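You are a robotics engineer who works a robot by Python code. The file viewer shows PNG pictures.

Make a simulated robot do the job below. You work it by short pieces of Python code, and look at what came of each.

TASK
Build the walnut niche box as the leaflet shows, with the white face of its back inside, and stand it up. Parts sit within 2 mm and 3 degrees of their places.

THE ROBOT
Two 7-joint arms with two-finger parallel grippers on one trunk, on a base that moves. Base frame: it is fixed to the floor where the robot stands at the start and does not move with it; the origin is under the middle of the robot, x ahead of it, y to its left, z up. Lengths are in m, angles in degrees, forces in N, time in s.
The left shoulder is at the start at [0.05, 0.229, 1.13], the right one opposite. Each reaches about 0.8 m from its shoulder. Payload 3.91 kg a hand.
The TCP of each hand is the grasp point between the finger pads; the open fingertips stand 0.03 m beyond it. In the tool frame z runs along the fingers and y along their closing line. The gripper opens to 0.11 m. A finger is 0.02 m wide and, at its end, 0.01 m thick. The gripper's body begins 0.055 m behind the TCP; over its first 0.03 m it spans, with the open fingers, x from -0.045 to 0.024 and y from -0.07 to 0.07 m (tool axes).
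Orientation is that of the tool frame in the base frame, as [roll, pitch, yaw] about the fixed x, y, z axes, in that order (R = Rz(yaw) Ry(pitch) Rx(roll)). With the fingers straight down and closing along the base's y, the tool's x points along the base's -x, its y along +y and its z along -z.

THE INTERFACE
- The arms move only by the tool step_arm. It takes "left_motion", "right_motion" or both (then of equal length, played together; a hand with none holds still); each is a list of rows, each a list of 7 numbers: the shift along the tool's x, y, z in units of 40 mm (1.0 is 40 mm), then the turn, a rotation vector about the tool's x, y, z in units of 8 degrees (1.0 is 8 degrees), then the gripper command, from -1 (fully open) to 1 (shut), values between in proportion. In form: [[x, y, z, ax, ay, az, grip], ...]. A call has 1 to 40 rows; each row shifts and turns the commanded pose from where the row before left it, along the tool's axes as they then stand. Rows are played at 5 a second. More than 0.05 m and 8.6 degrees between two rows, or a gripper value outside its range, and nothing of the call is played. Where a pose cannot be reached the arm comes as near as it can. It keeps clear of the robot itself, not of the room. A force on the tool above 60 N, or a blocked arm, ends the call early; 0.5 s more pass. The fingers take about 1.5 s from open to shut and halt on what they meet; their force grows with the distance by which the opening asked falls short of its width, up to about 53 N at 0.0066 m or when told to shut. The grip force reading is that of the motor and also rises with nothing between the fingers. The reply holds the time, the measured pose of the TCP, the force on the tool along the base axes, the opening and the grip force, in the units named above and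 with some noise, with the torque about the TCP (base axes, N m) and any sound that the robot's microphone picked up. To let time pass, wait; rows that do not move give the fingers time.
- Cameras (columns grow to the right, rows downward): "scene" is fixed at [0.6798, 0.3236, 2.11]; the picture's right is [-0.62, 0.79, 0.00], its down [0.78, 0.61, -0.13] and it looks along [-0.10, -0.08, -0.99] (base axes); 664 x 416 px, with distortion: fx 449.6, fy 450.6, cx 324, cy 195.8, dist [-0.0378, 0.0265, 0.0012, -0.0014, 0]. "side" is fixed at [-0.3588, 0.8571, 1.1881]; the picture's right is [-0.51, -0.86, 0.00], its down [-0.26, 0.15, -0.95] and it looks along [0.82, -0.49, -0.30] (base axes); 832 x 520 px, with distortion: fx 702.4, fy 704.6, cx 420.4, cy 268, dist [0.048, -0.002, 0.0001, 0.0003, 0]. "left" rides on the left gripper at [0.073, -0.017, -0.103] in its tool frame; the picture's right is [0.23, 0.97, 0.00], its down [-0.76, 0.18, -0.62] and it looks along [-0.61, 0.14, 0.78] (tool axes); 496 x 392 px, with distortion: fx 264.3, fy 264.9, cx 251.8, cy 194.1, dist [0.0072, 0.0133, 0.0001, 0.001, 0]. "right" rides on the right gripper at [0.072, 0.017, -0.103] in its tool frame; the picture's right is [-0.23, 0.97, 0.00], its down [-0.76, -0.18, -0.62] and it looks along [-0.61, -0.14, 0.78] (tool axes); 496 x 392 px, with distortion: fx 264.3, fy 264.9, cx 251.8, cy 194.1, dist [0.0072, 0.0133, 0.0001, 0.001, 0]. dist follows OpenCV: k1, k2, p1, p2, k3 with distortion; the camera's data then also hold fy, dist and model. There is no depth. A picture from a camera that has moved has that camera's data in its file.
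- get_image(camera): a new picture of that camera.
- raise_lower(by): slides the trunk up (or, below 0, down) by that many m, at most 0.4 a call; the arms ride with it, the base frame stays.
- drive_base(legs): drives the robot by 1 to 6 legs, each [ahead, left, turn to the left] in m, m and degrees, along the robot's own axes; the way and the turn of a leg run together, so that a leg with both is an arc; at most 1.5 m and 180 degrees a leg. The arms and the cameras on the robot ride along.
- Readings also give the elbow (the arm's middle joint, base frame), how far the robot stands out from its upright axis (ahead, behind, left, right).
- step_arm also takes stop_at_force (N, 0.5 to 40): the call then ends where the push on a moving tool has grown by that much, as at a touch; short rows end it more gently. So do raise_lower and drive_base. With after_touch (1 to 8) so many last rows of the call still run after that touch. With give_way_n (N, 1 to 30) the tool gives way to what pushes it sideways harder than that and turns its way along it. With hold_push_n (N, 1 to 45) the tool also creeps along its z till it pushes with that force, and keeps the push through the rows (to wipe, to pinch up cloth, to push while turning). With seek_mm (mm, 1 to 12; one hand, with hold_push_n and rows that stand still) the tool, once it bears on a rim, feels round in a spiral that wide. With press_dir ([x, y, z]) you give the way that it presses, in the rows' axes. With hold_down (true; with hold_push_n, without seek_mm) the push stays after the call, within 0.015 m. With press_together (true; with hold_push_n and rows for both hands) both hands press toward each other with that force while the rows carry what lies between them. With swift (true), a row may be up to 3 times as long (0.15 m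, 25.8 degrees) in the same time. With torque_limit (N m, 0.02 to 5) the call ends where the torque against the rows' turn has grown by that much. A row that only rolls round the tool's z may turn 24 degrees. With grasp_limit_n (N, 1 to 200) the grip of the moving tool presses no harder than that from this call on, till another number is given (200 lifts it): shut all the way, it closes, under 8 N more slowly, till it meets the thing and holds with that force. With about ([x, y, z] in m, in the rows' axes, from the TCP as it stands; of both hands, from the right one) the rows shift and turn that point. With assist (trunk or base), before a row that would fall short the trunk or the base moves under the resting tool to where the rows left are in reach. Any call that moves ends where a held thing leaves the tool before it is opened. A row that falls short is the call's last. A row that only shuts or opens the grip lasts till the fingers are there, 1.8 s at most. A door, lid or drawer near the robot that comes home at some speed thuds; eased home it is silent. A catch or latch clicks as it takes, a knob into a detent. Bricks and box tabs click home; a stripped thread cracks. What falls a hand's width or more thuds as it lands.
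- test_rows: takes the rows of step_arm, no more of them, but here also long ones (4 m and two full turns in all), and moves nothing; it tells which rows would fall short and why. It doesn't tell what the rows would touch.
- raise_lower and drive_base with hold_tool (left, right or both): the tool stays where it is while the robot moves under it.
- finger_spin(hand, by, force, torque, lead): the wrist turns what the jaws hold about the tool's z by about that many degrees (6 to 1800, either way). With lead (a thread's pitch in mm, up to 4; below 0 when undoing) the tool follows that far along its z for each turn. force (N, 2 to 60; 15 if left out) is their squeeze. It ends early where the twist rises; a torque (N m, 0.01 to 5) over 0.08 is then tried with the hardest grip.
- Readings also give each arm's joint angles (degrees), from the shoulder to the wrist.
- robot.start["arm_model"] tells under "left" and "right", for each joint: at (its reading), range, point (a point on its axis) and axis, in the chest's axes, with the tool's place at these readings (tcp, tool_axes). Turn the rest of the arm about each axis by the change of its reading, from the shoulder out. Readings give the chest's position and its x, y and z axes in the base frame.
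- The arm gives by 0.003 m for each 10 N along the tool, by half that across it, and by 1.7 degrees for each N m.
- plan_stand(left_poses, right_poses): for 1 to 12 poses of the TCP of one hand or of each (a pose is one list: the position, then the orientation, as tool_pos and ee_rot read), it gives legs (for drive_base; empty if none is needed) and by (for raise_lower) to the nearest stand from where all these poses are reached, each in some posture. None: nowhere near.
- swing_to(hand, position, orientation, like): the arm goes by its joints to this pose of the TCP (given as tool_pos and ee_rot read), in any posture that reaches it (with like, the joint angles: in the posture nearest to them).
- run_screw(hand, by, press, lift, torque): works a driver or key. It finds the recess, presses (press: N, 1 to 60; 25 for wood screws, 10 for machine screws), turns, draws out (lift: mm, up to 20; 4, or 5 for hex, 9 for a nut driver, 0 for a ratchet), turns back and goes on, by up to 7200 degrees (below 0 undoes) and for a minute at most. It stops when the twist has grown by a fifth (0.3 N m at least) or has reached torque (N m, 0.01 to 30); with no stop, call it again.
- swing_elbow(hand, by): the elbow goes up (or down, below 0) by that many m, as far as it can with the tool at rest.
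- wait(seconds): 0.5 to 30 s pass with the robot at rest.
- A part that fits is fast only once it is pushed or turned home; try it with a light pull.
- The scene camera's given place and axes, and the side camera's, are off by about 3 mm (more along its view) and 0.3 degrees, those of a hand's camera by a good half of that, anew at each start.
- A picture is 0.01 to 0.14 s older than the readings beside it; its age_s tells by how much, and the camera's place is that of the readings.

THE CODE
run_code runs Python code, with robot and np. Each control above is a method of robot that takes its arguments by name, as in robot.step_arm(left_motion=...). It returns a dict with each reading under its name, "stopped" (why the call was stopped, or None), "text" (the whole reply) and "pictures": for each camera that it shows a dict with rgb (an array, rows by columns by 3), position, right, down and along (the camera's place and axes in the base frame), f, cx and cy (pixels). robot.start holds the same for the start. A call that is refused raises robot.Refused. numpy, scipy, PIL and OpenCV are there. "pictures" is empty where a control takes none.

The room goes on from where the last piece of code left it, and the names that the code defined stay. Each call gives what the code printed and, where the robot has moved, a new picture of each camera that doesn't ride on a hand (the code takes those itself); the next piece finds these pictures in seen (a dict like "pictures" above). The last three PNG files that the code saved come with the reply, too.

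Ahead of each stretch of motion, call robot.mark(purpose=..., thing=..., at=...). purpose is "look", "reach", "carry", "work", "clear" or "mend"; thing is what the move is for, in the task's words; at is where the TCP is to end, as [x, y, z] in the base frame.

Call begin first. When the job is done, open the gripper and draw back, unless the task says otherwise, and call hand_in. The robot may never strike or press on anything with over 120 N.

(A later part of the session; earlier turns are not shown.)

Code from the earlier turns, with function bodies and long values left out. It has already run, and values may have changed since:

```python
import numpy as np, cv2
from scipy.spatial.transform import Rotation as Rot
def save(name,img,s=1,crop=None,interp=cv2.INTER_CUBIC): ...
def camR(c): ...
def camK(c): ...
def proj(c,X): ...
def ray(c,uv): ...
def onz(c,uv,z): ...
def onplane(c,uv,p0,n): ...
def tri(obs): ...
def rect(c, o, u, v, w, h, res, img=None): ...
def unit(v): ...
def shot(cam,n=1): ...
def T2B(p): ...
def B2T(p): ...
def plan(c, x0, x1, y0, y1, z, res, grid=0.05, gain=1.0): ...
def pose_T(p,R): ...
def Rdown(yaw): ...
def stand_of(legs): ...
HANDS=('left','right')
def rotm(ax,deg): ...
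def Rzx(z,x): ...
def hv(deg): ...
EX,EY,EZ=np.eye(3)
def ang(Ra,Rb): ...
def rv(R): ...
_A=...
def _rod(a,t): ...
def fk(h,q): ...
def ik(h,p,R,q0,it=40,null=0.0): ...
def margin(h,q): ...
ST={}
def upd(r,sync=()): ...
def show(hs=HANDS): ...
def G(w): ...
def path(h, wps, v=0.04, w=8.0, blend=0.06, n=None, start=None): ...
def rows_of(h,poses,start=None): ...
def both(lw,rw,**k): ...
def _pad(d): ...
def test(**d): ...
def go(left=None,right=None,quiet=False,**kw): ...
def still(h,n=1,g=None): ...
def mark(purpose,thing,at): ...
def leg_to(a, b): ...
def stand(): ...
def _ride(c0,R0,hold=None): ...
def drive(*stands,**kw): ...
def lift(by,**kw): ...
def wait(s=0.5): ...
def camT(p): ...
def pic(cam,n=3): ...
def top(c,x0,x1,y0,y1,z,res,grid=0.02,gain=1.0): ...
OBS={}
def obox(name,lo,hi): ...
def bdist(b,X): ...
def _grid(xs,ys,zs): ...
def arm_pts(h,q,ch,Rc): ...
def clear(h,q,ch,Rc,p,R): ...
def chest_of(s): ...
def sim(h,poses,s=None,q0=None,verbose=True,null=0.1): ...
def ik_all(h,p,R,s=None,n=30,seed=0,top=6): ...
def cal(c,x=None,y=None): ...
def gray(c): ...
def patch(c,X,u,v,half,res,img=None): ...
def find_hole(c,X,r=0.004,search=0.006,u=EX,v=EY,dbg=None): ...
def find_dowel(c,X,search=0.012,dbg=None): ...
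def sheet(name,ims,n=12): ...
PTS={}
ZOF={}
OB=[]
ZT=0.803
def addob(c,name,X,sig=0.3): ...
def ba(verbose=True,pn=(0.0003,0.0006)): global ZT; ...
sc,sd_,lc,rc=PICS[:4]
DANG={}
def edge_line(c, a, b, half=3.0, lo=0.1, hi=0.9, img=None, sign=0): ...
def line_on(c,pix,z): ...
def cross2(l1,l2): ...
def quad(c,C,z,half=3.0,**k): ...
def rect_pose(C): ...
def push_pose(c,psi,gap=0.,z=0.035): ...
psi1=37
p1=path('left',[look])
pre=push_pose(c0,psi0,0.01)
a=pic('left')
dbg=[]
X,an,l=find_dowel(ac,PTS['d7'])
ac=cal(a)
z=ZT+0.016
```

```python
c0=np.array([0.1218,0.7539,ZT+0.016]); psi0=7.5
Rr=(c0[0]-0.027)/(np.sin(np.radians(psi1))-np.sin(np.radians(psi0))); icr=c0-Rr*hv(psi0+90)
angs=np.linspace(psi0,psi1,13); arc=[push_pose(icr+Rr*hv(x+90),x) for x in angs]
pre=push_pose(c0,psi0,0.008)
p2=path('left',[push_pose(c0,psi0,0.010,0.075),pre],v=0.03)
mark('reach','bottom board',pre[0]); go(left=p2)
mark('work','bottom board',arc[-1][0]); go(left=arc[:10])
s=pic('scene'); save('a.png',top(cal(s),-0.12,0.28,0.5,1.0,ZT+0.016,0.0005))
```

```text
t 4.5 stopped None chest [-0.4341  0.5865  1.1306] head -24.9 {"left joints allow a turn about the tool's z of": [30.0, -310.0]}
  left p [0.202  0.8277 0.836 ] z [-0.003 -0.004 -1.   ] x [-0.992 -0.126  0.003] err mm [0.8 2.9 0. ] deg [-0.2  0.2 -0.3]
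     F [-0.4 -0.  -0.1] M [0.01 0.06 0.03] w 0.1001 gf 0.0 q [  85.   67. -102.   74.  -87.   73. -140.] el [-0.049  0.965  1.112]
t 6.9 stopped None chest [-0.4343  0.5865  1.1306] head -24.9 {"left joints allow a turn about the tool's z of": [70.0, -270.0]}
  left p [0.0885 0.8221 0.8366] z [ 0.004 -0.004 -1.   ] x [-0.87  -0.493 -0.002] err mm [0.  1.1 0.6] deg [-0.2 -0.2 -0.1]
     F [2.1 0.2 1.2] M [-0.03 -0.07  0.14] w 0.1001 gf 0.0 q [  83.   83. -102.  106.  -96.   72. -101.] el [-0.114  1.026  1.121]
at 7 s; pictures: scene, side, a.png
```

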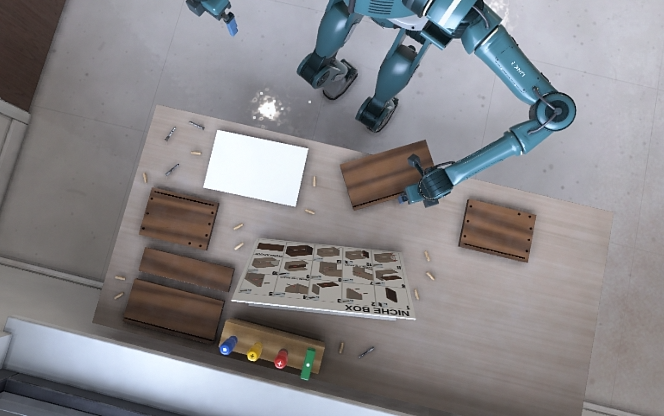

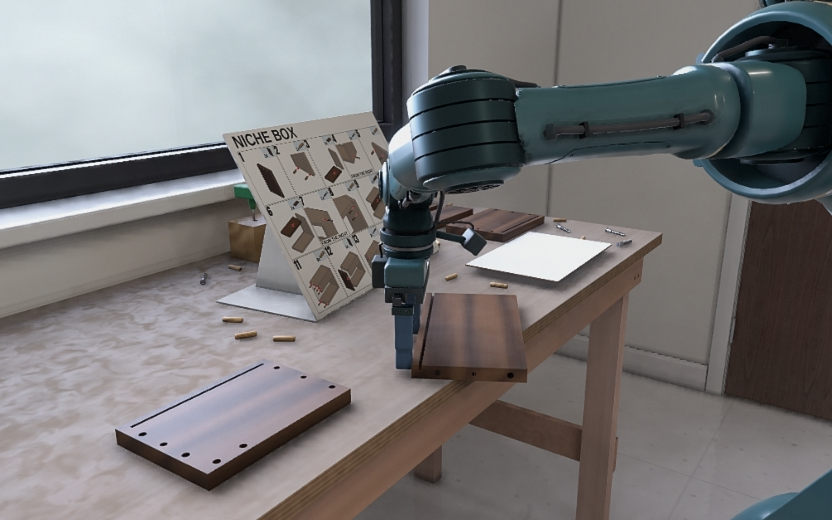

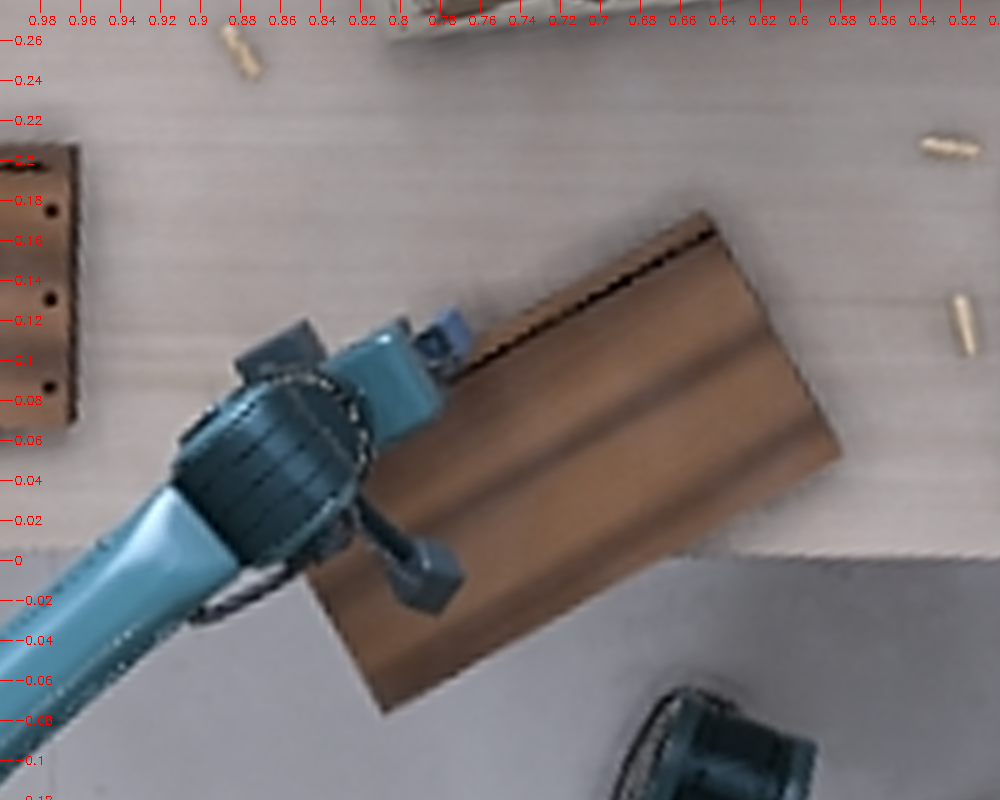

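```python
lib4=r'''
def hand_pts(h,w):
    s=-1 if h=='left' else 1
    F=np.vstack([_grid([-0.01,0.01],[k*w/2,k*(w/2+0.01)],[0.03,0.02,0.01]) for k in(1,-1)]+[_grid([-0.011,0.011],[k*w/2,k*(w/2+0.016)],[0.0,-0.02,-0.04,-0.055]) for k in(1,-1)])
    B=np.vstack([_grid([-0.024,0.024],np.linspace(-0.07,0.07,7),[-0.055,-0.07,-0.085]),_grid([-0.045],[-0.025,0,0.025],[-0.055,-0.085,-0.1]),_grid([-0.035,0.035],[-0.035,0.035],[-0.11,-0.135]),
                 _grid([0.058,0.095],[s*0.017-0.02,s*0.017+0.02],[-0.09,-0.128])])
    return F,B
def clear(h,q,ch,Rc,p,R,g=-1,skip=()):
    ua,fa,wr=arm_pts(h,q,ch,Rc); F,B=hand_pts(h,(1-g)*0.055); best={}
    for n,b in OBS.items():
        if n in skip: continue
        for nm,X,r in (('upper',ua,0.065),('fore',fa,0.05),('wrist',wr,0.05),('hand',B@R.T+p,0),('finger',F@R.T+p,0)):
            d=float(bdist(b,X).min()-r); k='arm' if r else nm
            if d<best.get(k,(9,))[0]: best[k]=(round(d,3),nm[0]+':'+n)
    return best
def sim(h,poses,s=None,q0=None,verbose=True,null=0.1,skip=()):
    ch,Rc=chest_of(s); q=ST[h]['q'] if q0 is None else q0; we=0; wm=999; wc={}; jump=0
    for i,(p,R,g) in enumerate(poses):
        qo=q; q,e=ik(h,Rc.T@(p-ch),Rc.T@R,q,null=null); we=max(we,e); wm=min(wm,margin(h,q)); jump=max(jump,np.abs(q-qo).max())
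        for k,v in clear(h,q,ch,Rc,p,R,g,skip).items():
            if v[0]<wc.get(k,(9,))[0]: wc[k]=v+(i,)
    if verbose: print(' sim',h,len(poses),'err %.4f'%we,'margin %.0f'%wm,'jump %.0f'%jump,wc,'q',q.round(0),'el',(Rc@fk(h,q)[2][3]+ch).round(2))
    return q,we,wm,wc
def flat(name,c,psi,db,dl,z0=0.0,t=0.016): OBS[name]=(np.array([c[0],c[1],ZT+z0+t/2]),rotm(EZ,psi),np.array([db/2,dl/2,t/2]))
'''
open('/workdir/lib4.py','w').write(lib4); exec(lib4)
c1=icr+Rr*hv(psi1+90); l1=hv(psi1+90); b1=hv(psi1)
flat('bottom',c1,psi1,0.14,0.264); flat('sideL',(0.138,1.067),0,0.14,0.2); flat('sideR',(0.312,0.16),0.3,0.14,0.2); flat('back',(0.12,0.342),1.2,0.176,0.276,0,0.018)
flat('rail',(0.446,0.22),0,0.066,0.264); flat('top',(0.568,0.215),0,0.124,0.264)
def at_b(l,b,z): p=c1+l*l1+b*b1; p[2]=z; return p
Rg=Rzx(-l1,-b1)
def Rt(t): return Rzx(-EZ*np.cos(np.radians(t))-l1*np.sin(np.radians(t)),-b1)
wps=[(at_b(0.068,0.086,ZT+0.065),Rt(5),G(0.10)),(at_b(0.185,0.02,ZT+0.065),Rt(50),G(0.07)),(at_b(0.20,0,ZT+0.008),Rg,G(0.06)),(at_b(0.175,0,ZT+0.008),Rg)]
pl=path('left',wps,start=arc[-1],blend=0.03)
sim('left',pl[2:]); test(left=arc[10:]+pl)
pin=path('left',[(at_b(0.112,0,ZT+0.008),)],start=pl[-1]); sim('left',pin,q0=sim('left',pl,verbose=False)[0])
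```

```text
sim left 12 err 0.2014 margin 2 jump 23 {'arm': (0.067, 'w:table', 11), 'hand': (0.075, 'h:table', 11), 'finger': (0.007, 'f:bottom', 0)} q [ 129.  145. -139.  111.  -51.   62. -170.] el [-0.38  1.02  0.96]
test(17 rows): left hand would fall short: row 12, 13, 14, 15, 16 (row 12: joint 2, 7 at its end (1 is at the shoulder); short by 0.008 m and 5.0 degrees; another posture of the arm reaches the last pose; with assist the robot looks for a place from which the rows are in reach)
 sim left 3 err 0.1796 margin 2 jump 5 {'arm': (0.051, 'w:table', 2), 'hand': (0.035, 'h:bottom', 2), 'finger': (0.014, 'f:table', 2)} q [ 135.  145. -145.  113.  -54.   53. -170.] el [-0.36  1.01  0.94]
at 7 s; pictures: scene, side
```

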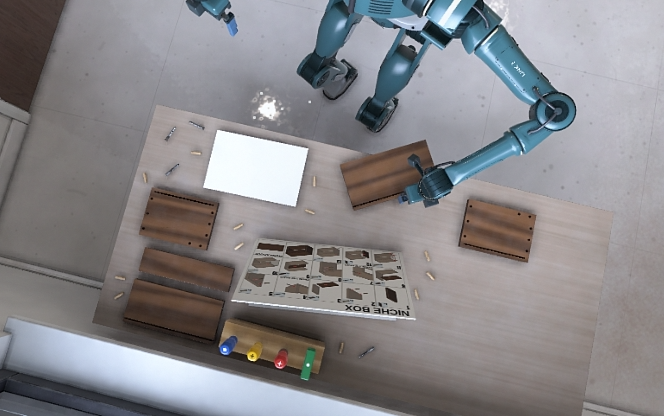

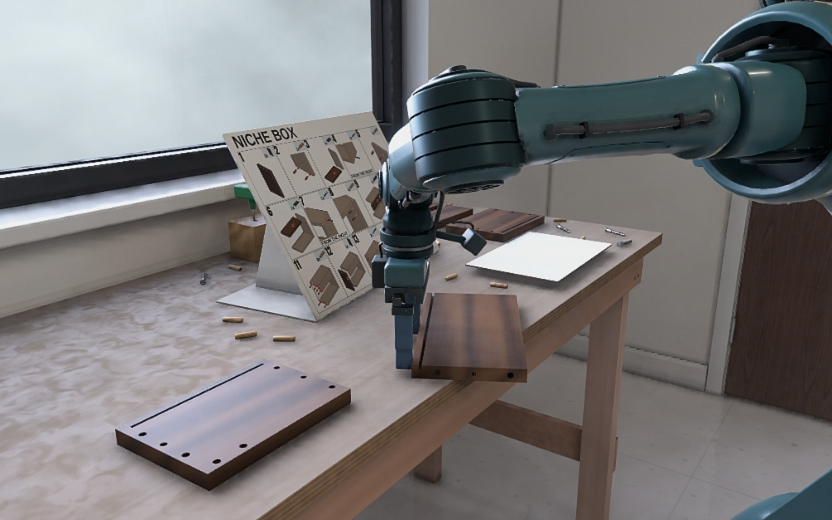

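```python
lib5=r'''
_Z={h:fk(h,np.zeros(7)) for h in HANDS}
def _wrap(q): return (np.asarray(q)+180)%360-180
def ik_an(h,p,R,phis=np.arange(-180,180,10.)):
    # all solutions (chest frame) over the elbow's swivel; rows: q(7), phi, branch
    p0,R0,P0,A0=_Z[h]; S=P0[1]; W=p-R[:,2]*0.19; d=W-S; L=np.linalg.norm(d)
    e=P0[3]-S; e=e-A0[3]*(e@A0[3]); f=P0[5]-P0[3]; f=f-A0[3]*(f@A0[3]); le,lf=np.linalg.norm(e),np.linalg.norm(f)
    c=(L*L-le*le-lf*lf)/(2*le*lf)
    if abs(c)>1: return np.zeros((0,9))
    q4=np.arccos(c)-np.arctan2(np.cross(e,f)@A0[3],e@f); R4=_rod(A0[3],q4); w0=unit(e+R4@f); n=d/L
    def fr(a,b): b=unit(b-a*(a@b)); return np.array([a,b,np.cross(a,b)]).T
    R00=fr(n,np.array([-0.3,0,-1.]))@fr(w0,e).T
    Rs=Rot.from_rotvec(np.radians(phis)[:,None]*n).as_matrix()@R00
    Rw=np.transpose(Rs@R4,(0,2,1))@R@R0.T
    sg=np.sign([A0[0][1],A0[1][0],A0[2][2]]); E1=np.degrees(np.c_[np.arctan2(Rs[:,0,2],Rs[:,2,2]),np.arcsin(np.clip(-Rs[:,1,2],-1,1)),np.arctan2(Rs[:,1,0],Rs[:,1,1])])
    sw=np.sign([A0[4][2],A0[5][1],A0[6][2]]); E2=np.degrees(np.c_[np.arctan2(Rw[:,1,2],Rw[:,0,2]),np.arccos(np.clip(Rw[:,2,2],-1,1)),np.arctan2(Rw[:,2,1],-Rw[:,2,0])])
    out=[]; rg=_A[h]['rg']
    for i,a in enumerate((E1,np.c_[E1[:,0]+180,180-E1[:,1],E1[:,2]+180])):
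        for j,b in enumerate((E2,np.c_[E2[:,0]+180,-E2[:,1],E2[:,2]+180])):
            out.append(np.c_[_wrap(a*sg),np.full(len(phis),np.degrees(q4)),_wrap(b*sw),phis,np.full(len(phis),2*i+j)])
    out=np.vstack(out); return out[np.all((out[:,:7]>rg[:,0]+2)&(out[:,:7]<rg[:,1]-2),axis=1)]
def margins(h,Q): rg=_A[h]['rg']; return np.minimum(Q[:,:7]-rg[:,0],rg[:,1]-Q[:,:7]).min(1)
def sols(h,p,R,s=None,phis=np.arange(-180,180,10.)):
    ch,Rc=chest_of(s); return ik_an(h,Rc.T@(np.asarray(p)-ch),Rc.T@R,phis)
def lsols(h,p,R,s=None,step=20,mm=8,br=None):
    ch,Rc=chest_of(s); Q=sols(h,p,R,s,np.arange(-180,180,step)*1.)
    for q,m in zip(Q,margins(h,Q)):
        if m>mm and (br is None or q[8] in br): print('   ',q[:7].round(0),'phi',q[7],'br',q[8],'m %.0f'%m,'el',(Rc@fk(h,q[:7])[2][3]+ch).round(2),clear(h,q[:7],ch,Rc,np.asarray(p),R)['arm'])
def fkT(h,q,s=None):
    ch,Rc=chest_of(s); p,R,_,_=fk(h,q); return Rc@p+ch,Rc@R
def jway(h,qa,qb,n=6,s=None):
    return [fkT(h,np.asarray(qa)+f*(np.asarray(qb)-np.asarray(qa)),s) for f in np.linspace(0,1,n+1)[1:]]
def dp(h,poses,s=None,q0=None,verbose=True,maxstep=25,elmin=None):
    # best continuous posture along the poses
    ch,Rc=chest_of(s); prev=None; hist=[]
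    if q0 is not None: prev=np.asarray(q0,float)[None,:7]; cost=np.zeros(1)
    for i,ps in enumerate(poses):
        Q=sols(h,ps[0],ps[1],s,np.arange(-180,180,5.))
        if not len(Q):
            if verbose: print(' dp',h,'no solution at',i)
            return None
        m=margins(h,Q); c=(np.maximum(0,30-m)/10)**2
        if prev is None: cost=c; bk=np.zeros(len(Q),int)
        else:
            D=np.abs(Q[:,None,:7]-prev[None]); T=cost[None]+(D**2).sum(2)/300+1e4*(D.max(2)>maxstep); bk=T.argmin(1); cost=c+T.min(1)
        if cost.min()>1e4:
            if verbose: print(' dp',h,'broken at',i)
            return None
        prev=Q[:,:7]; hist.append((Q,bk))
    k=cost.argmin(); qs=[]
    for Q,bk in hist[::-1]: qs.append(Q[k,:7]); k=bk[k]
    qs=np.array(qs[::-1])
    if verbose: print(' dp',h,'cost %.1f'%cost.min(),'margin %.0f'%margins(h,qs).min(),'from',qs[0].round(0),'to',qs[-1].round(0))
    return qs
'''
open('/workdir/lib5.py','w').write(lib5); exec(lib5)
for h in HANDS:
    p,R,_,_=fk(h,ST[h]['q']); Q=ik_an(h,p,R,np.arange(-180,180,1.)); k=np.abs(Q[:,:7]-ST[h]['q']).max(1).argmin(); print(h,Q[k].round(1),ST[h]['q'])
Rg=Rzx(-l1,b1)
lsols('left',at_b(0.19,0,ZT+0.008),Rg,br=(0,))
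lsols('left',at_b(0.112,0,ZT+0.008),Rg,br=(0,))
lsols('left',*wps[0][:2],br=(0,))
```

```text
left [  81.2   82.6  -99.8  106.2  -96.4   72.3 -101.    92.     1. ] [  83.4   82.6 -102.2  106.2  -96.2   72.  -101. ]
right [ -23.1  136.1   30.5  115.5  -51.6   72.6 -138.9 -125.     3. ] [ -22.8  136.4   30.   115.5  -51.3   72.3 -139.2]
    [-46.   6.  47. 102. 131. -75. 164.] phi 40.0 br 0.0 m 8 el [-0.46  0.91  0.91] (0.119, 'w:table')
    [-56.  18.  37. 102. 148. -64. 151.] phi 60.0 br 0.0 m 10 el [-0.46  0.97  0.95] (0.119, 'w:table')
    [   4.   89.  -97.  102. -118.  -87.   77.] phi 160.0 br 0.0 m 28 el [-0.16  1.05  1.1 ] (0.119, 'w:table')
    [-45.  13.  34. 107. 133. -57. 161.] phi 40.0 br 0.0 m 11 el [-0.44  0.93  0.91] (0.065, 'w:bottom')
    [-53.  27.  24. 107. 155. -48. 145.] phi 60.0 br 0.0 m 9 el [-0.42  0.99  0.95] (0.065, 'w:bottom')
    [   4.   87.  -85.  107. -115.  -73.   76.] phi 140.0 br 0.0 m 37 el [-0.16  1.05  1.09] (0.065, 'w:bottom')
    [115.  -9. 129. 117. -95. -52. -38.] phi -140.0 br 0.0 m 14 el [-0.05  0.62  1.25] (0.134, 'w:bottom')
    [-10.  66.  12. 117.  69. -96.  83.] phi 60.0 br 0.0 m 19 el [-0.18  1.03  1.01] (0.134, 'w:bottom')
    [-24.  82.  14. 117.  79. -79.  87.] phi 80.0 br 0.0 m 27 el [-0.16  1.05  1.09] (0.134, 'w:bottom')
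at 7 s; pictures: none, as the robot has not moved
```

```python
lsols('left',at_b(0.19,0,ZT+0.008),Rg,br=(1,3),mm=4)
def roll(R,d): return R@rotm(EZ,d)
cands={}
for sg in (1,-1):
  for (t1,r1,t2,r2) in ((30,60,65,130),(20,90,55,160),(45,45,80,110)):
    wps=[(at_b(0.072,0.086,ZT+0.07),Rt(4),G(0.10)),(at_b(0.13,0.06,ZT+0.11),roll(Rt(t1),sg*r1),G(0.07)),(at_b(0.19,0.02,ZT+0.075),roll(Rt(t2),sg*r2),G(0.06)),(at_b(0.195,0,ZT+0.008),Rg,G(0.06)),(at_b(0.175,0,ZT+0.008),Rg)]
    pl=path('left',wps,start=arc[-1],blend=0.03); pin=path('left',[(at_b(0.112,0,ZT+0.008),)],start=pl[-1])
    print(sg,t1,r1); qs=dp('left',arc[10:]+pl+pin,q0=ST['left']['q']); cands[sg,t1]=pl
    if qs is not None: sim('left',pl[2:]+pin); test(left=arc[10:]+pl+pin)
```

```text
[-19.  -9.  74. 102. -74. 102.  -2.] phi 0.0 br 1.0 m 13 el [-0.39  0.79  0.84] (0.119, 'w:table')
    [-33.  -3.  60. 102. -62.  88.  -7.] phi 20.0 br 1.0 m 20 el [-0.44  0.84  0.87] (0.119, 'w:table')
    [-46.   6.  47. 102. -49.  75. -16.] phi 40.0 br 1.0 m 20 el [-0.46  0.91  0.91] (0.119, 'w:table')
    [-56.  18.  37. 102. -32.  64. -29.] phi 60.0 br 1.0 m 10 el [-0.46  0.97  0.95] (0.119, 'w:table')
    [   4.   89.  -97.  102.   62.   87. -103.] phi 160.0 br 1.0 m 28 el [-0.16  1.05  1.1 ] (0.119, 'w:table')
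1 30 60
 dp left broken at 12
1 20 90
 dp left broken at 13
1 45 45
 dp left broken at 11
-1 30 60
 dp left cost 69.7 margin 13 from [ 66.  84. -84. 109. -98.  74. -97.] to [ -44.   85.  -34.  107.   62.   70. -102.]
 sim left 29 err 0.0000 margin 11 jump 18 {'arm': (0.065, 'w:bottom', 28), 'hand': (0.019, 'h:table', 28), 'finger': (0.014, 'f:table', 28)} q [  18.   87. -100.  107.   66.   74. -105.] el [-0.16  1.05  1.09]
test(34 rows): every row is in reach
-1 20 90
 dp left broken at 4
-1 45 45
 dp left broken at 29
at 7 s; pictures: scene, side
```

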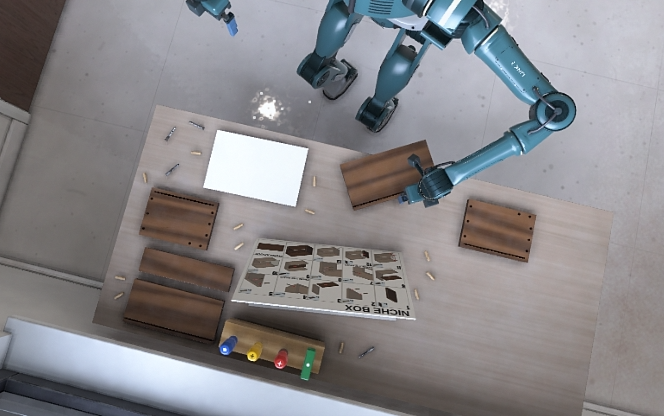

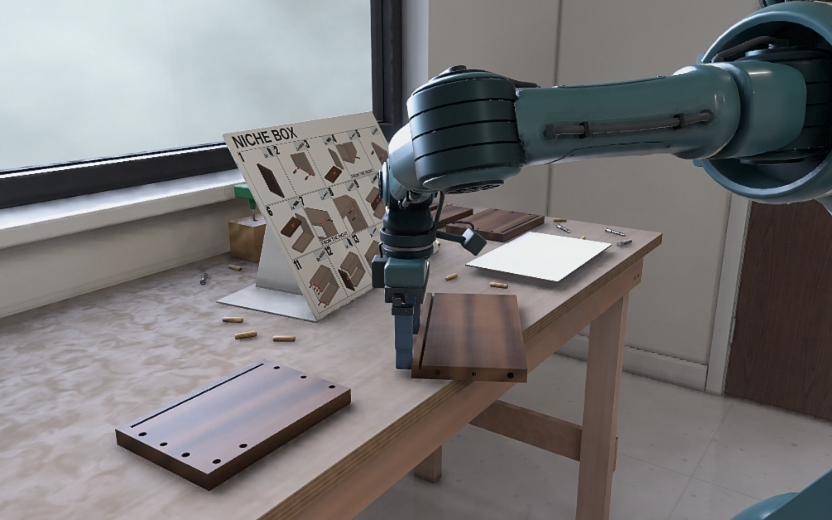

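```python
pl=cands[-1,30]
mark('work','bottom board',arc[-1][0]); go(left=arc[10:],quiet=True)
mark('reach','bottom board',at_b(0.112,0,ZT+0.008)); go(left=pl)
a=pic('left'); s=pic('scene',6); d=pic('side')
save('a.png',a['rgb'],2.5); save('b.png',top(cal(s),-0.16,0.24,0.5,1.0,ZT+0.016,0.0005))
print((a['tR'].T@(a['position']-a['tp'])))
```

```text
t 16.7 stopped None chest [-0.435   0.5878  1.1288] head -24.9 {"left joints allow a turn about the tool's z of": [60.0, -270.0]}
  left p [-0.078   0.8549  0.8096] z [ 0.598 -0.801  0.   ] x [0.801 0.598 0.002] err mm [0.3 0.  0.6] deg [ 0.1 -0.1 -0.3]
     F [-0.4 -0.8 -0.1] M [ 0.02  0.   -0.03] w 0.0607 gf 0.0 q [  14.   89. -105.  104.   62.   84. -103.] el [-0.163  1.054  1.109]
[ 0.0728 -0.0169 -0.1028]
at 17 s; pictures: scene, side, a.png, b.png
```

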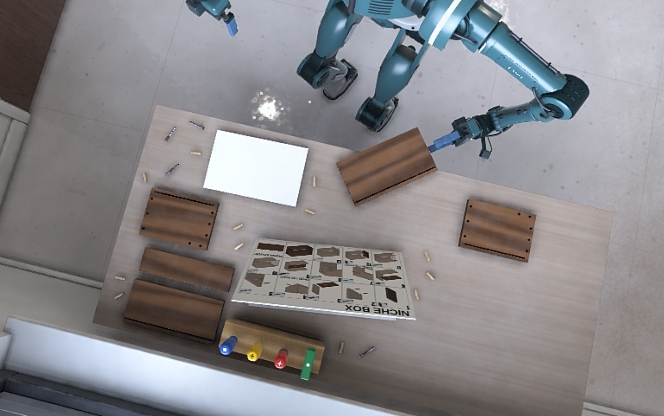

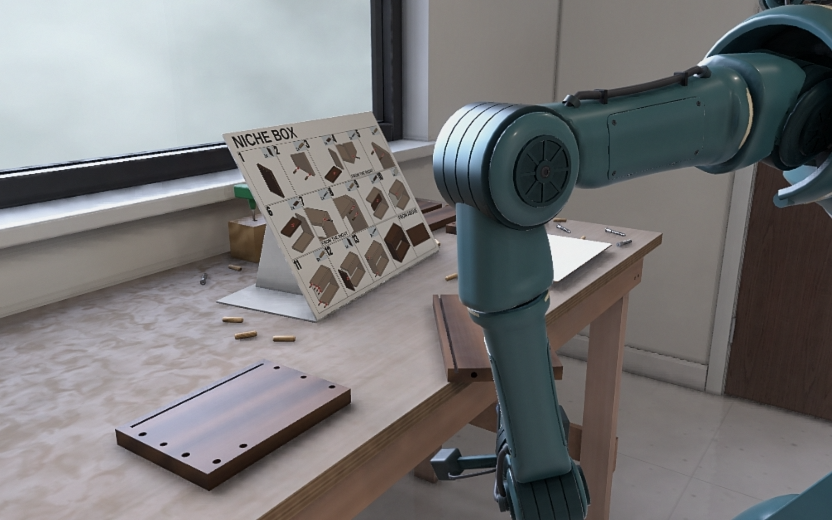

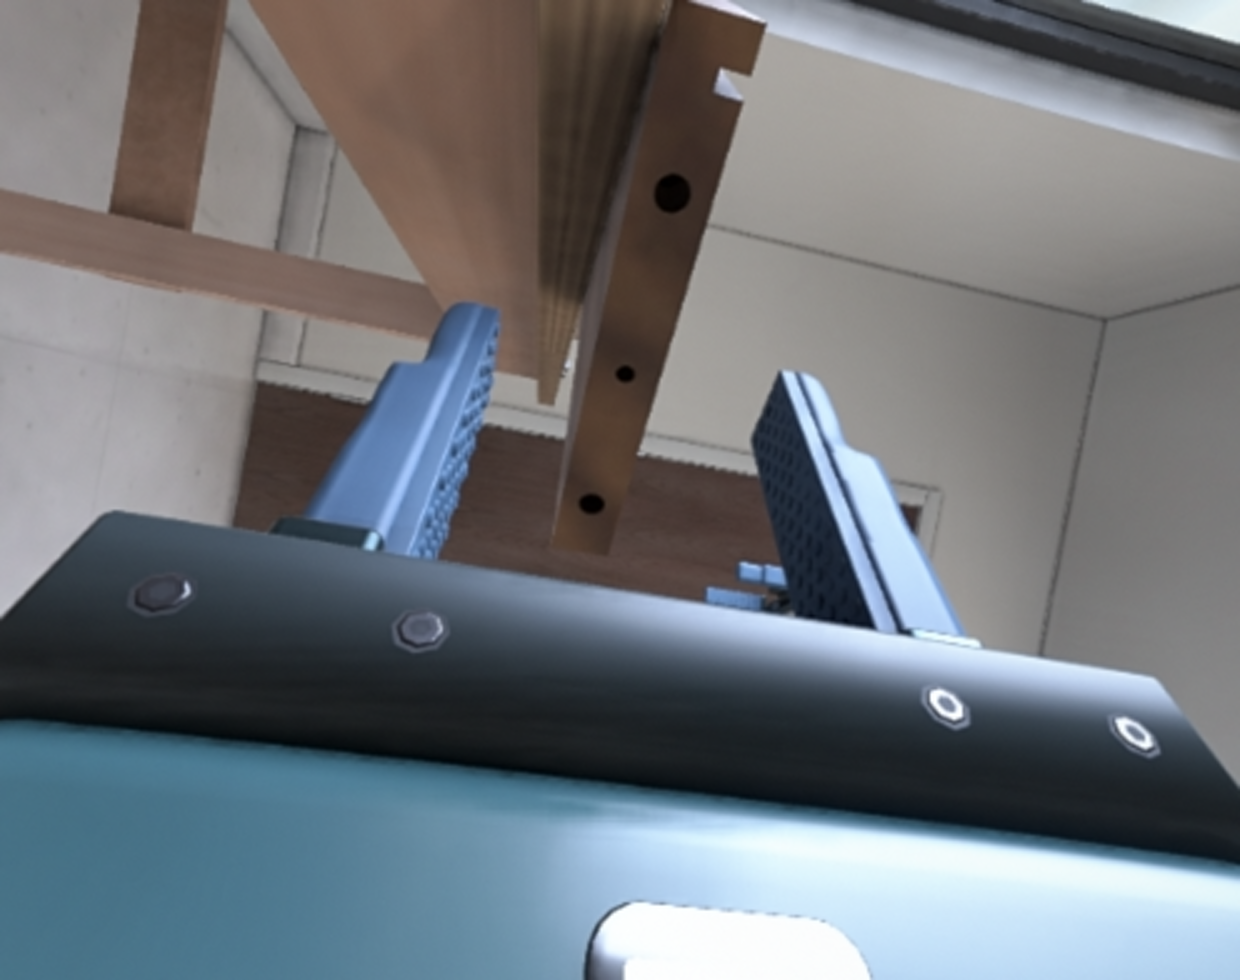

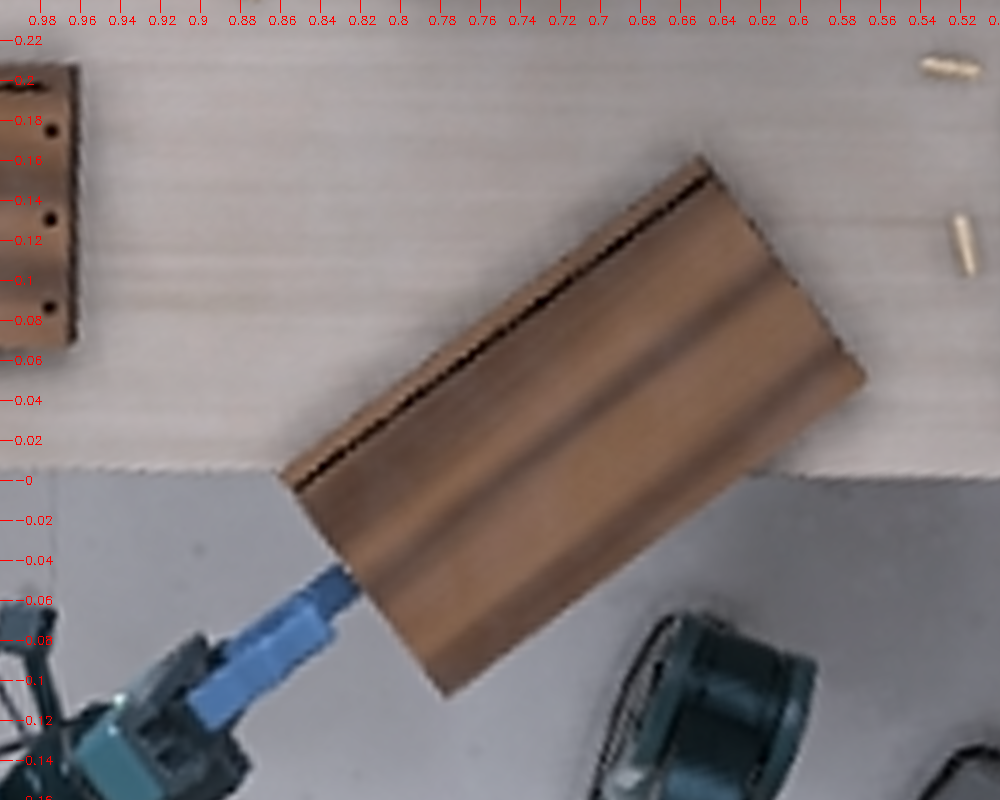

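```python
for S_ in 'LR':
    P_=np.array([PTS[S_+str(i)][:2] for i in range(1,9)]); o=P_[5]; u_=unit(P_[7]-P_[5]+P_[2]-P_[0]); v_=np.array([-u_[1],u_[0]]); print(S_,(np.c_[(P_-o)@u_,np.abs((P_-o)@v_)]*1e3).round(1).tolist())
sc2=cal(s); z=ZT+0.016
Cq=np.array([at_b(0.132,-0.07,z),at_b(-0.132,-0.07,z),at_b(-0.132,0.07,z),at_b(0.132,0.07,z)])
for i in range(4):
    m,dd=line_on(sc2,edge_line(sc2,Cq[i],Cq[(i+1)%4],1.5),z); print(i,np.degrees(np.arctan2(dd[1],dd[0]))%90,(m-c1[:2])@b1[:2],(m-c1[:2])@l1[:2])
ac=cal(a); e0=at_b(0.132,0,ZT+0.008)
im=rect(ac,e0-0.09*b1+0.02*EZ,b1,-EZ,0.18,0.04,0.000125); save('a.png',im*2)
for bb,r_ in ((0.038,0.004),(-0.006,0.0025),(-0.05,0.004)):
    X,rr,_=find_hole(ac,e0+bb*b1,r=r_,search=0.004,u=b1,v=EZ); print((X-e0)@b1,X[2],rr)
for zz in (0.008,-0.008):
    px=edge_line(ac,e0-0.06*b1+zz*EZ,e0+0.05*b1+zz*EZ,4); P_=onplane(ac,px,e0,l1); print(np.polyfit((P_-e0)@b1,P_[:,2],1))
```

```text
L [[0.1, 182.8], [32.7, 182.7], [65.9, 182.7], [99.1, 173.7], [99.2, 141.6], [0.0, 0.0], [44.0, 0.2], [88.2, 0.1]]
R [[0.6, 182.4], [33.4, 182.2], [66.6, 182.6], [99.5, 173.2], [99.5, 141.2], [0.0, 0.0], [44.0, 0.7], [88.4, 0.1]]
0 37.00512321912575 -0.07178578892346918 0.010759960850851808
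1 36.75863082223273 0.0018970046020088565 -0.13458665218813007
2 37.16086293996101 0.07032927131932343 0.001156497826467276
3 36.78312192477949 -0.005735727376307085 0.13166555417334336
0.038763001076941944 0.8092765619971404 0.0037892852
-0.004617827544965099 0.8092966916113007 0.0022753663
-0.048075411571595714 0.8093367772993021 0.003677444
[0.0061 0.818 ]
[-0.0006  0.8004]
at 17 s; pictures: a.png
```

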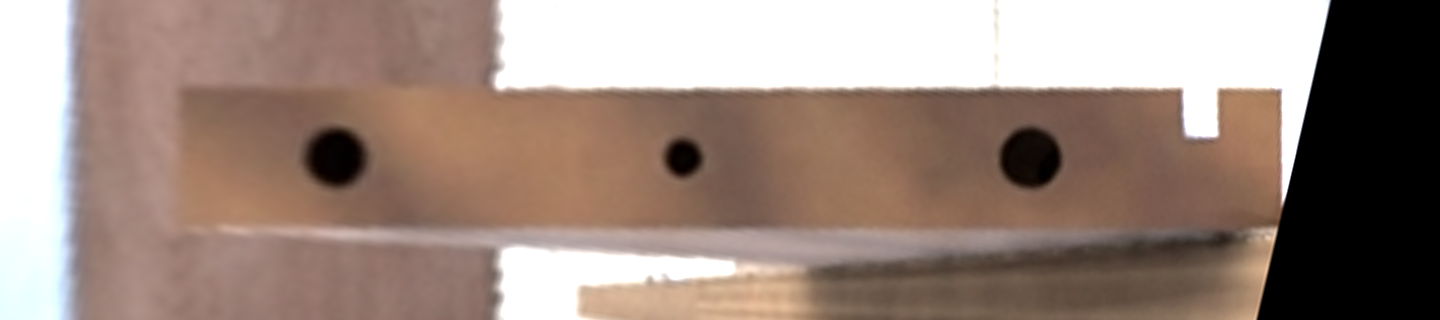

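```python
src=open('/workdir/lib3.py').read()
src=src.replace("        if TOUCH: out.append","        if DIST: out.append(np.array([(np.linalg.norm(P[ni[a_]]-P[ni[b_]])-d_)/0.00015 for a_,b_,d_ in DIST]))\n        if TOUCH: out.append")
i0=src.index('def ba('); i1=src.index('TOUCH=[]'); exec(src[i0:i1].replace('pn=(0.0003,0.0006)','pn=(0.0001,0.0002)'))
for n in ZOF:
    if n[0] in 'LR': ZOF[n]=0.018
DIST=[('L6','L8',0.088),('R6','R8',0.088),('L1','L3',0.066),('R1','R3',0.066),('L1','L6',0.182),('R1','R6',0.182),('E0','E2',0.088),('E0','E1',0.044),('E1','E2',0.044)]
for i,(bb,r_) in enumerate(((0.038,0.004),(-0.006,0.0025),(-0.05,0.004))):
    X,rr,_=find_hole(ac,e0+bb*b1,r=r_,search=0.004,u=b1,v=EZ); PTS['E%d'%i]=X; ZOF['E%d'%i]=0.009; addob(ac,'E%d'%i,X,0.3)
ba()
for i in range(3): print((PTS['E%d'%i]-c1)@b1,(PTS['E%d'%i]-c1)@l1,PTS['E%d'%i][2])
T=0.018
gp=at_b(0.106,-0.003,0.8093)
pin=path('left',[(gp,)],v=0.03)
def Rup(t): return Rzx(-EZ*np.cos(np.radians(t))-l1*np.sin(np.radians(t)),b1)
qs=dp('left',pin,q0=ST['left']['q'])
OBS.pop('bottom',None)
for yaw in (60,100,143,-60,-120):
    wp=[(gp+[0,0,0.05],),(np.array([-0.02,0.78,1.0]),rotm(EZ,yaw*0.4)@Rup(55)),(np.array([0.02,0.72,1.12]),rotm(EZ,yaw)@Rup(0))]
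    pu=path('left',wp,start=pin[-1]); print(yaw); dp('left',pin+pu,q0=ST['left']['q']); sim('left',pin+pu)
```

```text
scene [-0.7 -1.   5.8] [-0.04  0.01 -0.2 ] sd [1.7 1.9 1.9] [0.09 0.08 0.09]
side [ 0.5 -0.3 -1.7] [ 0.15 -0.2   0.05] sd [1.5 1.4 1.7] [0.08 0.08 0.1 ]
left [-0.6 -0.4 -0.9] [ 0.   -0.05 -0.  ] sd [0.9 0.9 1. ] [0.1  0.09 0.09]
right [ 0.6  1.1 -0.8] [ 0.13 -0.09 -0.03] sd [1.1 1.2 1.9] [0.14 0.13 0.14]
ZT 0.8004 +- 0.0008
 pic 0 scene 37 rms 0.35 worst lfBL 1.5 
 pic 1 side 23 rms 0.32 worst lfTR 0.8 
 pic 2 left 9 rms 0.40 worst W0 0.9 [ 0. -0. -0.]
 pic 3 right 3 rms 0.46 worst W1 0.6 [ 0.  0. -0.]
 pic 4 left 7 rms 0.35 worst lfBL 0.8 [-0. -0.  0.]
 pic 6 left 3 rms 0.02 worst E2 0.0 [-0. -0. -0.]
0.03831582154568065 0.13090199301968122 0.8093666692635701
-0.0056798954704839685 0.13035962971913756 0.8093880778231638
-0.0496802724390874 0.1302551688812426 0.8093892882809426
 dp left broken at 0
60
 dp left broken at 0
 sim left 20 err 0.2049 margin 2 jump 60 {'arm': (0.071, 'w:table', 3), 'hand': (0.017, 'h:table', 3), 'finger': (0.013, 'f:table', 3)} q [ -8. 130.  23. 114. 131. -84. -25.] el [-0.15  0.97  1.33]
100
 dp left broken at 0
 sim left 23 err 0.3040 margin 2 jump 66 {'arm': (0.071, 'w:table', 3), 'hand': (0.017, 'h:table', 3), 'finger': (0.013, 'f:table', 3)} q [ -9. 128.  25. 114. 129. -85.  16.] el [-0.15  0.97  1.32]
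143
 dp left broken at 0
 sim left 27 err 0.9466 margin 2 jump 211 {'arm': (0.071, 'w:table', 3), 'hand': (0.017, 'h:table', 3), 'finger': (0.013, 'f:table', 3)} q [ 91. -21.  54. 117.  68. 113. 118.] el [-0.07  0.56  1.15]
-60
 dp left broken at 0
 sim left 20 err 0.0000 margin 10 jump 22 {'arm': (0.071, 'w:table', 3), 'hand': (0.017, 'h:table', 3), 'finger': (0.013, 'f:table', 3)} q [ -7. 132.  21. 114. -48.  82.  33.] el [-0.16  0.96  1.34]
-120
 dp left broken at 0
 sim left 25 err 0.0000 margin 14 jump 10 {'arm': (0.071, 'w:table', 3), 'hand': (0.017, 'h:table', 3), 'finger': (0.013, 'f:table', 3)} q [ -7. 131.  22. 114. -48.  83. -26.] el [-0.16  0.96  1.33]
at 17 s; pictures: none, as the robot has not moved
```

```python
gp=at_b(0.106,-0.003,0.8092)
mark('reach','bottom board',gp)
pin=path('left',[(gp,None,G(0.04))],v=0.025)
go(left=pin)
go(left=still('left',1,1.0)+still('left',2,1.0))
a=pic('left'); s=pic('scene',4); save('a.png',a['rgb'],2)
```

```text
t 18.0 stopped None chest [-0.435   0.5878  1.1288] head -24.9 {"left joints allow a turn about the tool's z of": [60.0, -270.0]}
  left p [-0.038   0.7983  0.811 ] z [ 0.598 -0.801  0.002] x [0.801 0.598 0.002] err mm [1.2 0.4 1.8] deg [-0.  -0.1 -0.3]
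     F [ 0.   0.1 -0.4] M [-0.05  0.01  0.03] w 0.0397 gf 0.0 q [  19.   87. -100.  108.   66.   73. -105.] el [-0.155  1.05   1.094]
t 19.1 stopped None chest [-0.4348  0.5878  1.1288] head -24.9 {'left_mean force': [0.29, -0.11, -0.31], 'right_mean force': [-0.08, 0.12, -0.08], "left joints allow a turn about the tool's z of": [60.0, -270.0]}
  left p [-0.0392  0.7981  0.8086] z [ 0.598 -0.801  0.   ] x [0.801 0.598 0.002] err mm [-0.   0.2 -0.6] deg [ 0.1 -0.1 -0.3]
     F [ 0.9 -1.   0.3] M [ 0.03  0.01 -0.02] w 0.0178 gf 52.7 q [  19.   87. -100.  108.   66.   72. -105.] el [-0.155  1.05   1.094]
at 19 s; pictures: scene, side, a.png
```

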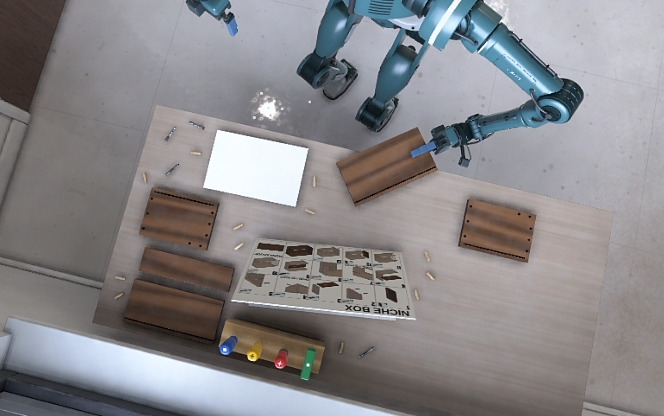

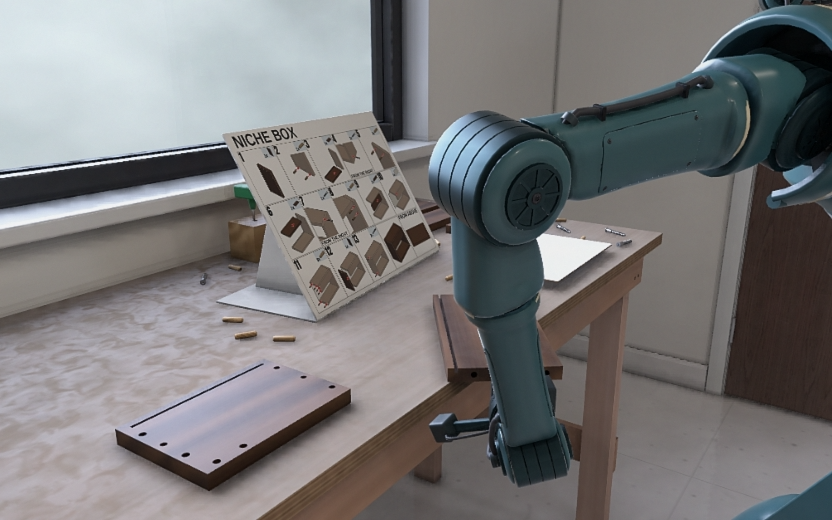

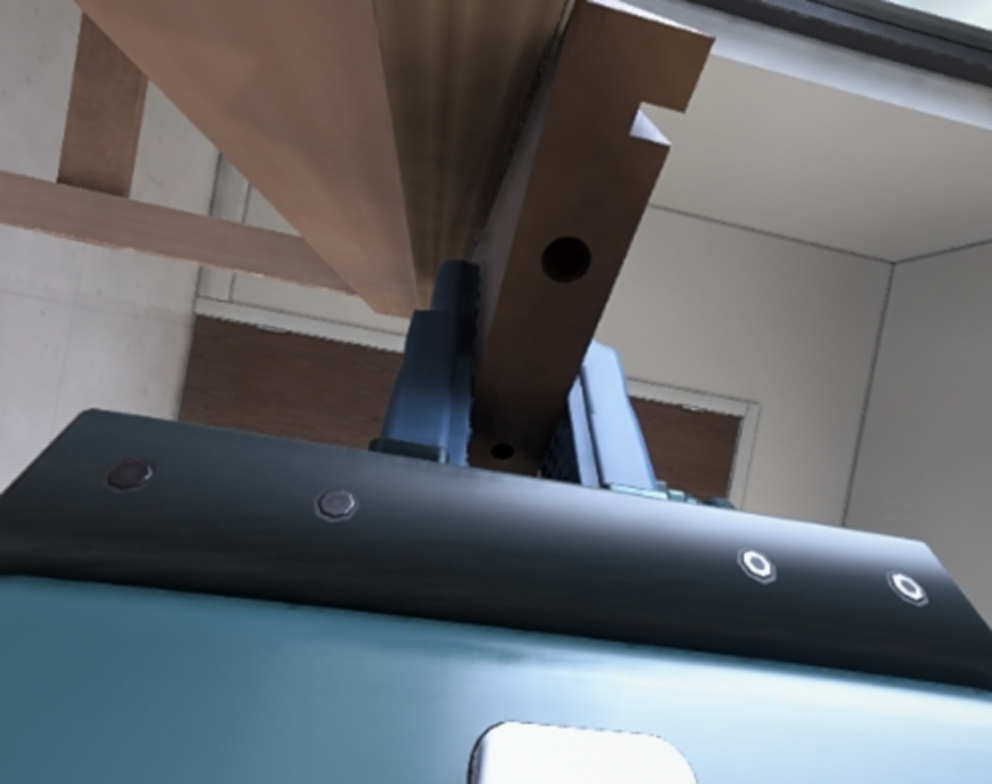

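```python
aGrip=a; gripPose=(ST['left']['p'].copy(),ST['left']['R'].copy())
lib6=r'''
def peg_geo(al,sA=0.0035,r=0.004,c=0.0003):
    # peg in the tool frame: rear end and leading direction (camera on the upper side at the pick)
    a=np.radians(al); u=np.array([np.cos(a),0,np.sin(a)]); n=np.array([np.sin(a),0,-np.cos(a)])
    return np.array([-0.01,0,0.03])+(r-c)*n-sA*u,u
def R_pick(hd,al): a=np.radians(al); h=hv(hd); return Rzx(np.sin(a)*h-np.cos(a)*EZ,np.cos(a)*h+np.sin(a)*EZ)
def R_ins(kd,al): a=np.radians(al); k=hv(kd); return Rzx(np.cos(a)*k-np.sin(a)*EZ,-np.cos(a)*EZ-np.sin(a)*k)
def pick_pose(C,hd,al=45,L=0.03,**k):
    rear,u=peg_geo(al,**k); R=R_pick(hd,al); return np.asarray(C)-R@(rear+L/2*u),R
def ins_pose(X,kd,al=45,L=0.03,tip=None,**k):
    rear,u=peg_geo(al,**k); R=R_ins(kd,al); return np.asarray(X)-R@(rear+L*u if tip is None else tip),R
def best_q(h,p,R,s=None,near=None):
    Q=sols(h,p,R,s); Q=Q[Q[:,5]>0] if len(Q) else Q
    if not len(Q): return None,-1
    m=margins(h,Q); ch,Rc=chest_of(s)
    k=np.argmax(np.minimum(m,30)-(0.02*np.abs(Q[:,1]-50)+0.01*np.abs(Q[:,4])+(0 if near is None else 0.1*np.abs(Q[:,:7]-near).sum(1))))
    return Q[k,:7],m[k]
'''
open('/workdir/lib6.py','w').write(lib6); exec(lib6)
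for n in list(OBS):
    if n in('sideL','sideR','rail','top'): c_,R_,h_=OBS[n]; OBS[n]=(np.array([c_[0],c_[1],ZT+0.009]),R_,np.array([h_[0],h_[1],0.009]))
print({n:PTS[n] for n in ('d3','d4','R6','R8','R7')})
sB=(-0.25,-0.02,5,1.131)
for n in ('d3','d4'):
    for hd in (DANG[n],DANG[n]-180):
        p,R=pick_pose(PTS[n],hd); q,m=best_q('right',p,R,sB); print(n,round(hd),m, None if q is None else (q.round(0),clear('right',q,*chest_of(sB),p,R,G(0.03))))
for n in ('R6','R8'):
    for kd in (-30,0,30,60,90,120):
        p,R=ins_pose(PTS[n]-[0,0,0.011],kd); q,m=best_q('right',p,R,sB); print(n,kd,round(m), None if q is None else (q.round(0),clear('right',q,*chest_of(sB),p,R,G(0.008))))
print(best_q('left',[0.315,0.068,1.06],Rzx(-EZ,-EX),sB),best_q('left',[0.315,0.068,1.10],Rzx(-EZ,-EX),sB))
print(best_q('right',[0.266,0.068,0.91],Rzx(EX,EZ),sB),best_q('right',[0.266,0.068,0.99],Rzx(EX,-EZ),sB))
```

```text
{'d3': array([0.216 , 0.0284, 0.8044]), 'd4': array([0.1112, 0.1551, 0.8044]), 'R6': array([0.2727, 0.0702, 0.8184]), 'R8': array([0.3607, 0.0701, 0.8184]), 'R7': array([0.3164, 0.0695, 0.8184])}
d3 28 6.395731824133009 (array([  97.,   13., -132.,  115., -158.,   57.,  114.]), {'arm': (0.077, 'w:table'), 'hand': (0.036, 'h:table'), 'finger': (0.001, 'f:table')})
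d3 -152 -1 None
d4 99 34.73054854557532 (array([  82.,   15., -112.,   98.,  -89.,   23.,  -17.]), {'arm': (0.074, 'w:table'), 'hand': (0.036, 'h:table'), 'finger': (0.001, 'f:table')})
d4 -81 -1 None
R6 -30 12 (array([  75.,  -11., -101.,   69., -141.,  100.,  -62.]), {'arm': (0.094, 'w:table'), 'hand': (0.036, 'h:back'), 'finger': (0.001, 'f:sideR')})
R6 0 23 (array([  89.,   -0., -117.,   91., -138.,   76.,  -66.]), {'arm': (0.093, 'w:table'), 'hand': (0.044, 'h:table'), 'finger': (0.001, 'f:sideR')})
R6 30 17 (array([  98.,    9., -127.,  101., -147.,   47.,  -77.]), {'arm': (0.093, 'w:table'), 'hand': (0.044, 'h:table'), 'finger': (0.001, 'f:sideR')})
R6 60 32 (array([  86.,   25., -112.,   96., -126.,   26., -140.]), {'arm': (0.096, 'w:table'), 'hand': (0.06, 'h:table'), 'finger': (0.001, 'f:sideR')})
R6 90 36 (array([  86.,   22., -111.,   77.,  -48.,   32.,  122.]), {'arm': (0.1, 'w:table'), 'hand': (0.07, 'h:table'), 'finger': (0.001, 'f:sideR')})
R6 120 31 (array([  82.,    8., -109.,   44.,  -32.,   68.,   83.]), {'arm': (0.096, 'w:table'), 'hand': (0.057, 'h:sideR'), 'finger': (0.001, 'f:sideR')})
R8 -30 6 (array([  72.,  -17.,  -91.,   43., -150.,   87.,  -79.]), {'arm': (0.075, 'w:sideR'), 'hand': (0.026, 'h:sideR'), 'finger': (0.001, 'f:sideR')})
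R8 0 24 (array([  82.,    1., -108.,   72., -140.,   68.,  -84.]), {'arm': (0.075, 'w:sideR'), 'hand': (0.044, 'h:table'), 'finger': (0.001, 'f:sideR')})
R8 30 27 (array([  90.,   11., -119.,   81., -137.,   38., -101.]), {'arm': (0.085, 'w:sideR'), 'hand': (0.044, 'h:table'), 'finger': (0.001, 'f:sideR')})
R8 60 21 (array([  40.,   -1.,  -25.,   72., -143.,   69.,  150.]), {'arm': (0.096, 'w:table'), 'hand': (0.057, 'h:sideR'), 'finger': (0.001, 'f:sideR')})
R8 90 32 (array([  82.,    9., -110.,   43.,  -33.,   49.,  103.]), {'arm': (0.1, 'w:table'), 'hand': (0.07, 'h:table'), 'finger': (0.001, 'f:sideR')})
R8 120 -1 None
(array([ 114.9196,    2.7054, -117.3818,   51.4473,  -54.6316,   87.1195, -143.312 ]), np.float64(25.705371300615354)) (array([ 117.3041,    1.0769, -115.91  ,   46.2875,  -53.4866,   92.3904, -145.3842]), np.float64(22.60956576396319))
(array([ 40.7158,   4.0207, -77.3773,  89.8787, 131.2482,  82.7519,  84.8439]), np.float64(27.020712894001576)) (array([  46.2198,    3.3751,  -72.9634,   98.7855,  137.7112,   87.312 , -106.0476]), np.float64(26.28879967652074))
at 19 s; pictures: none, as the robot has not moved
```

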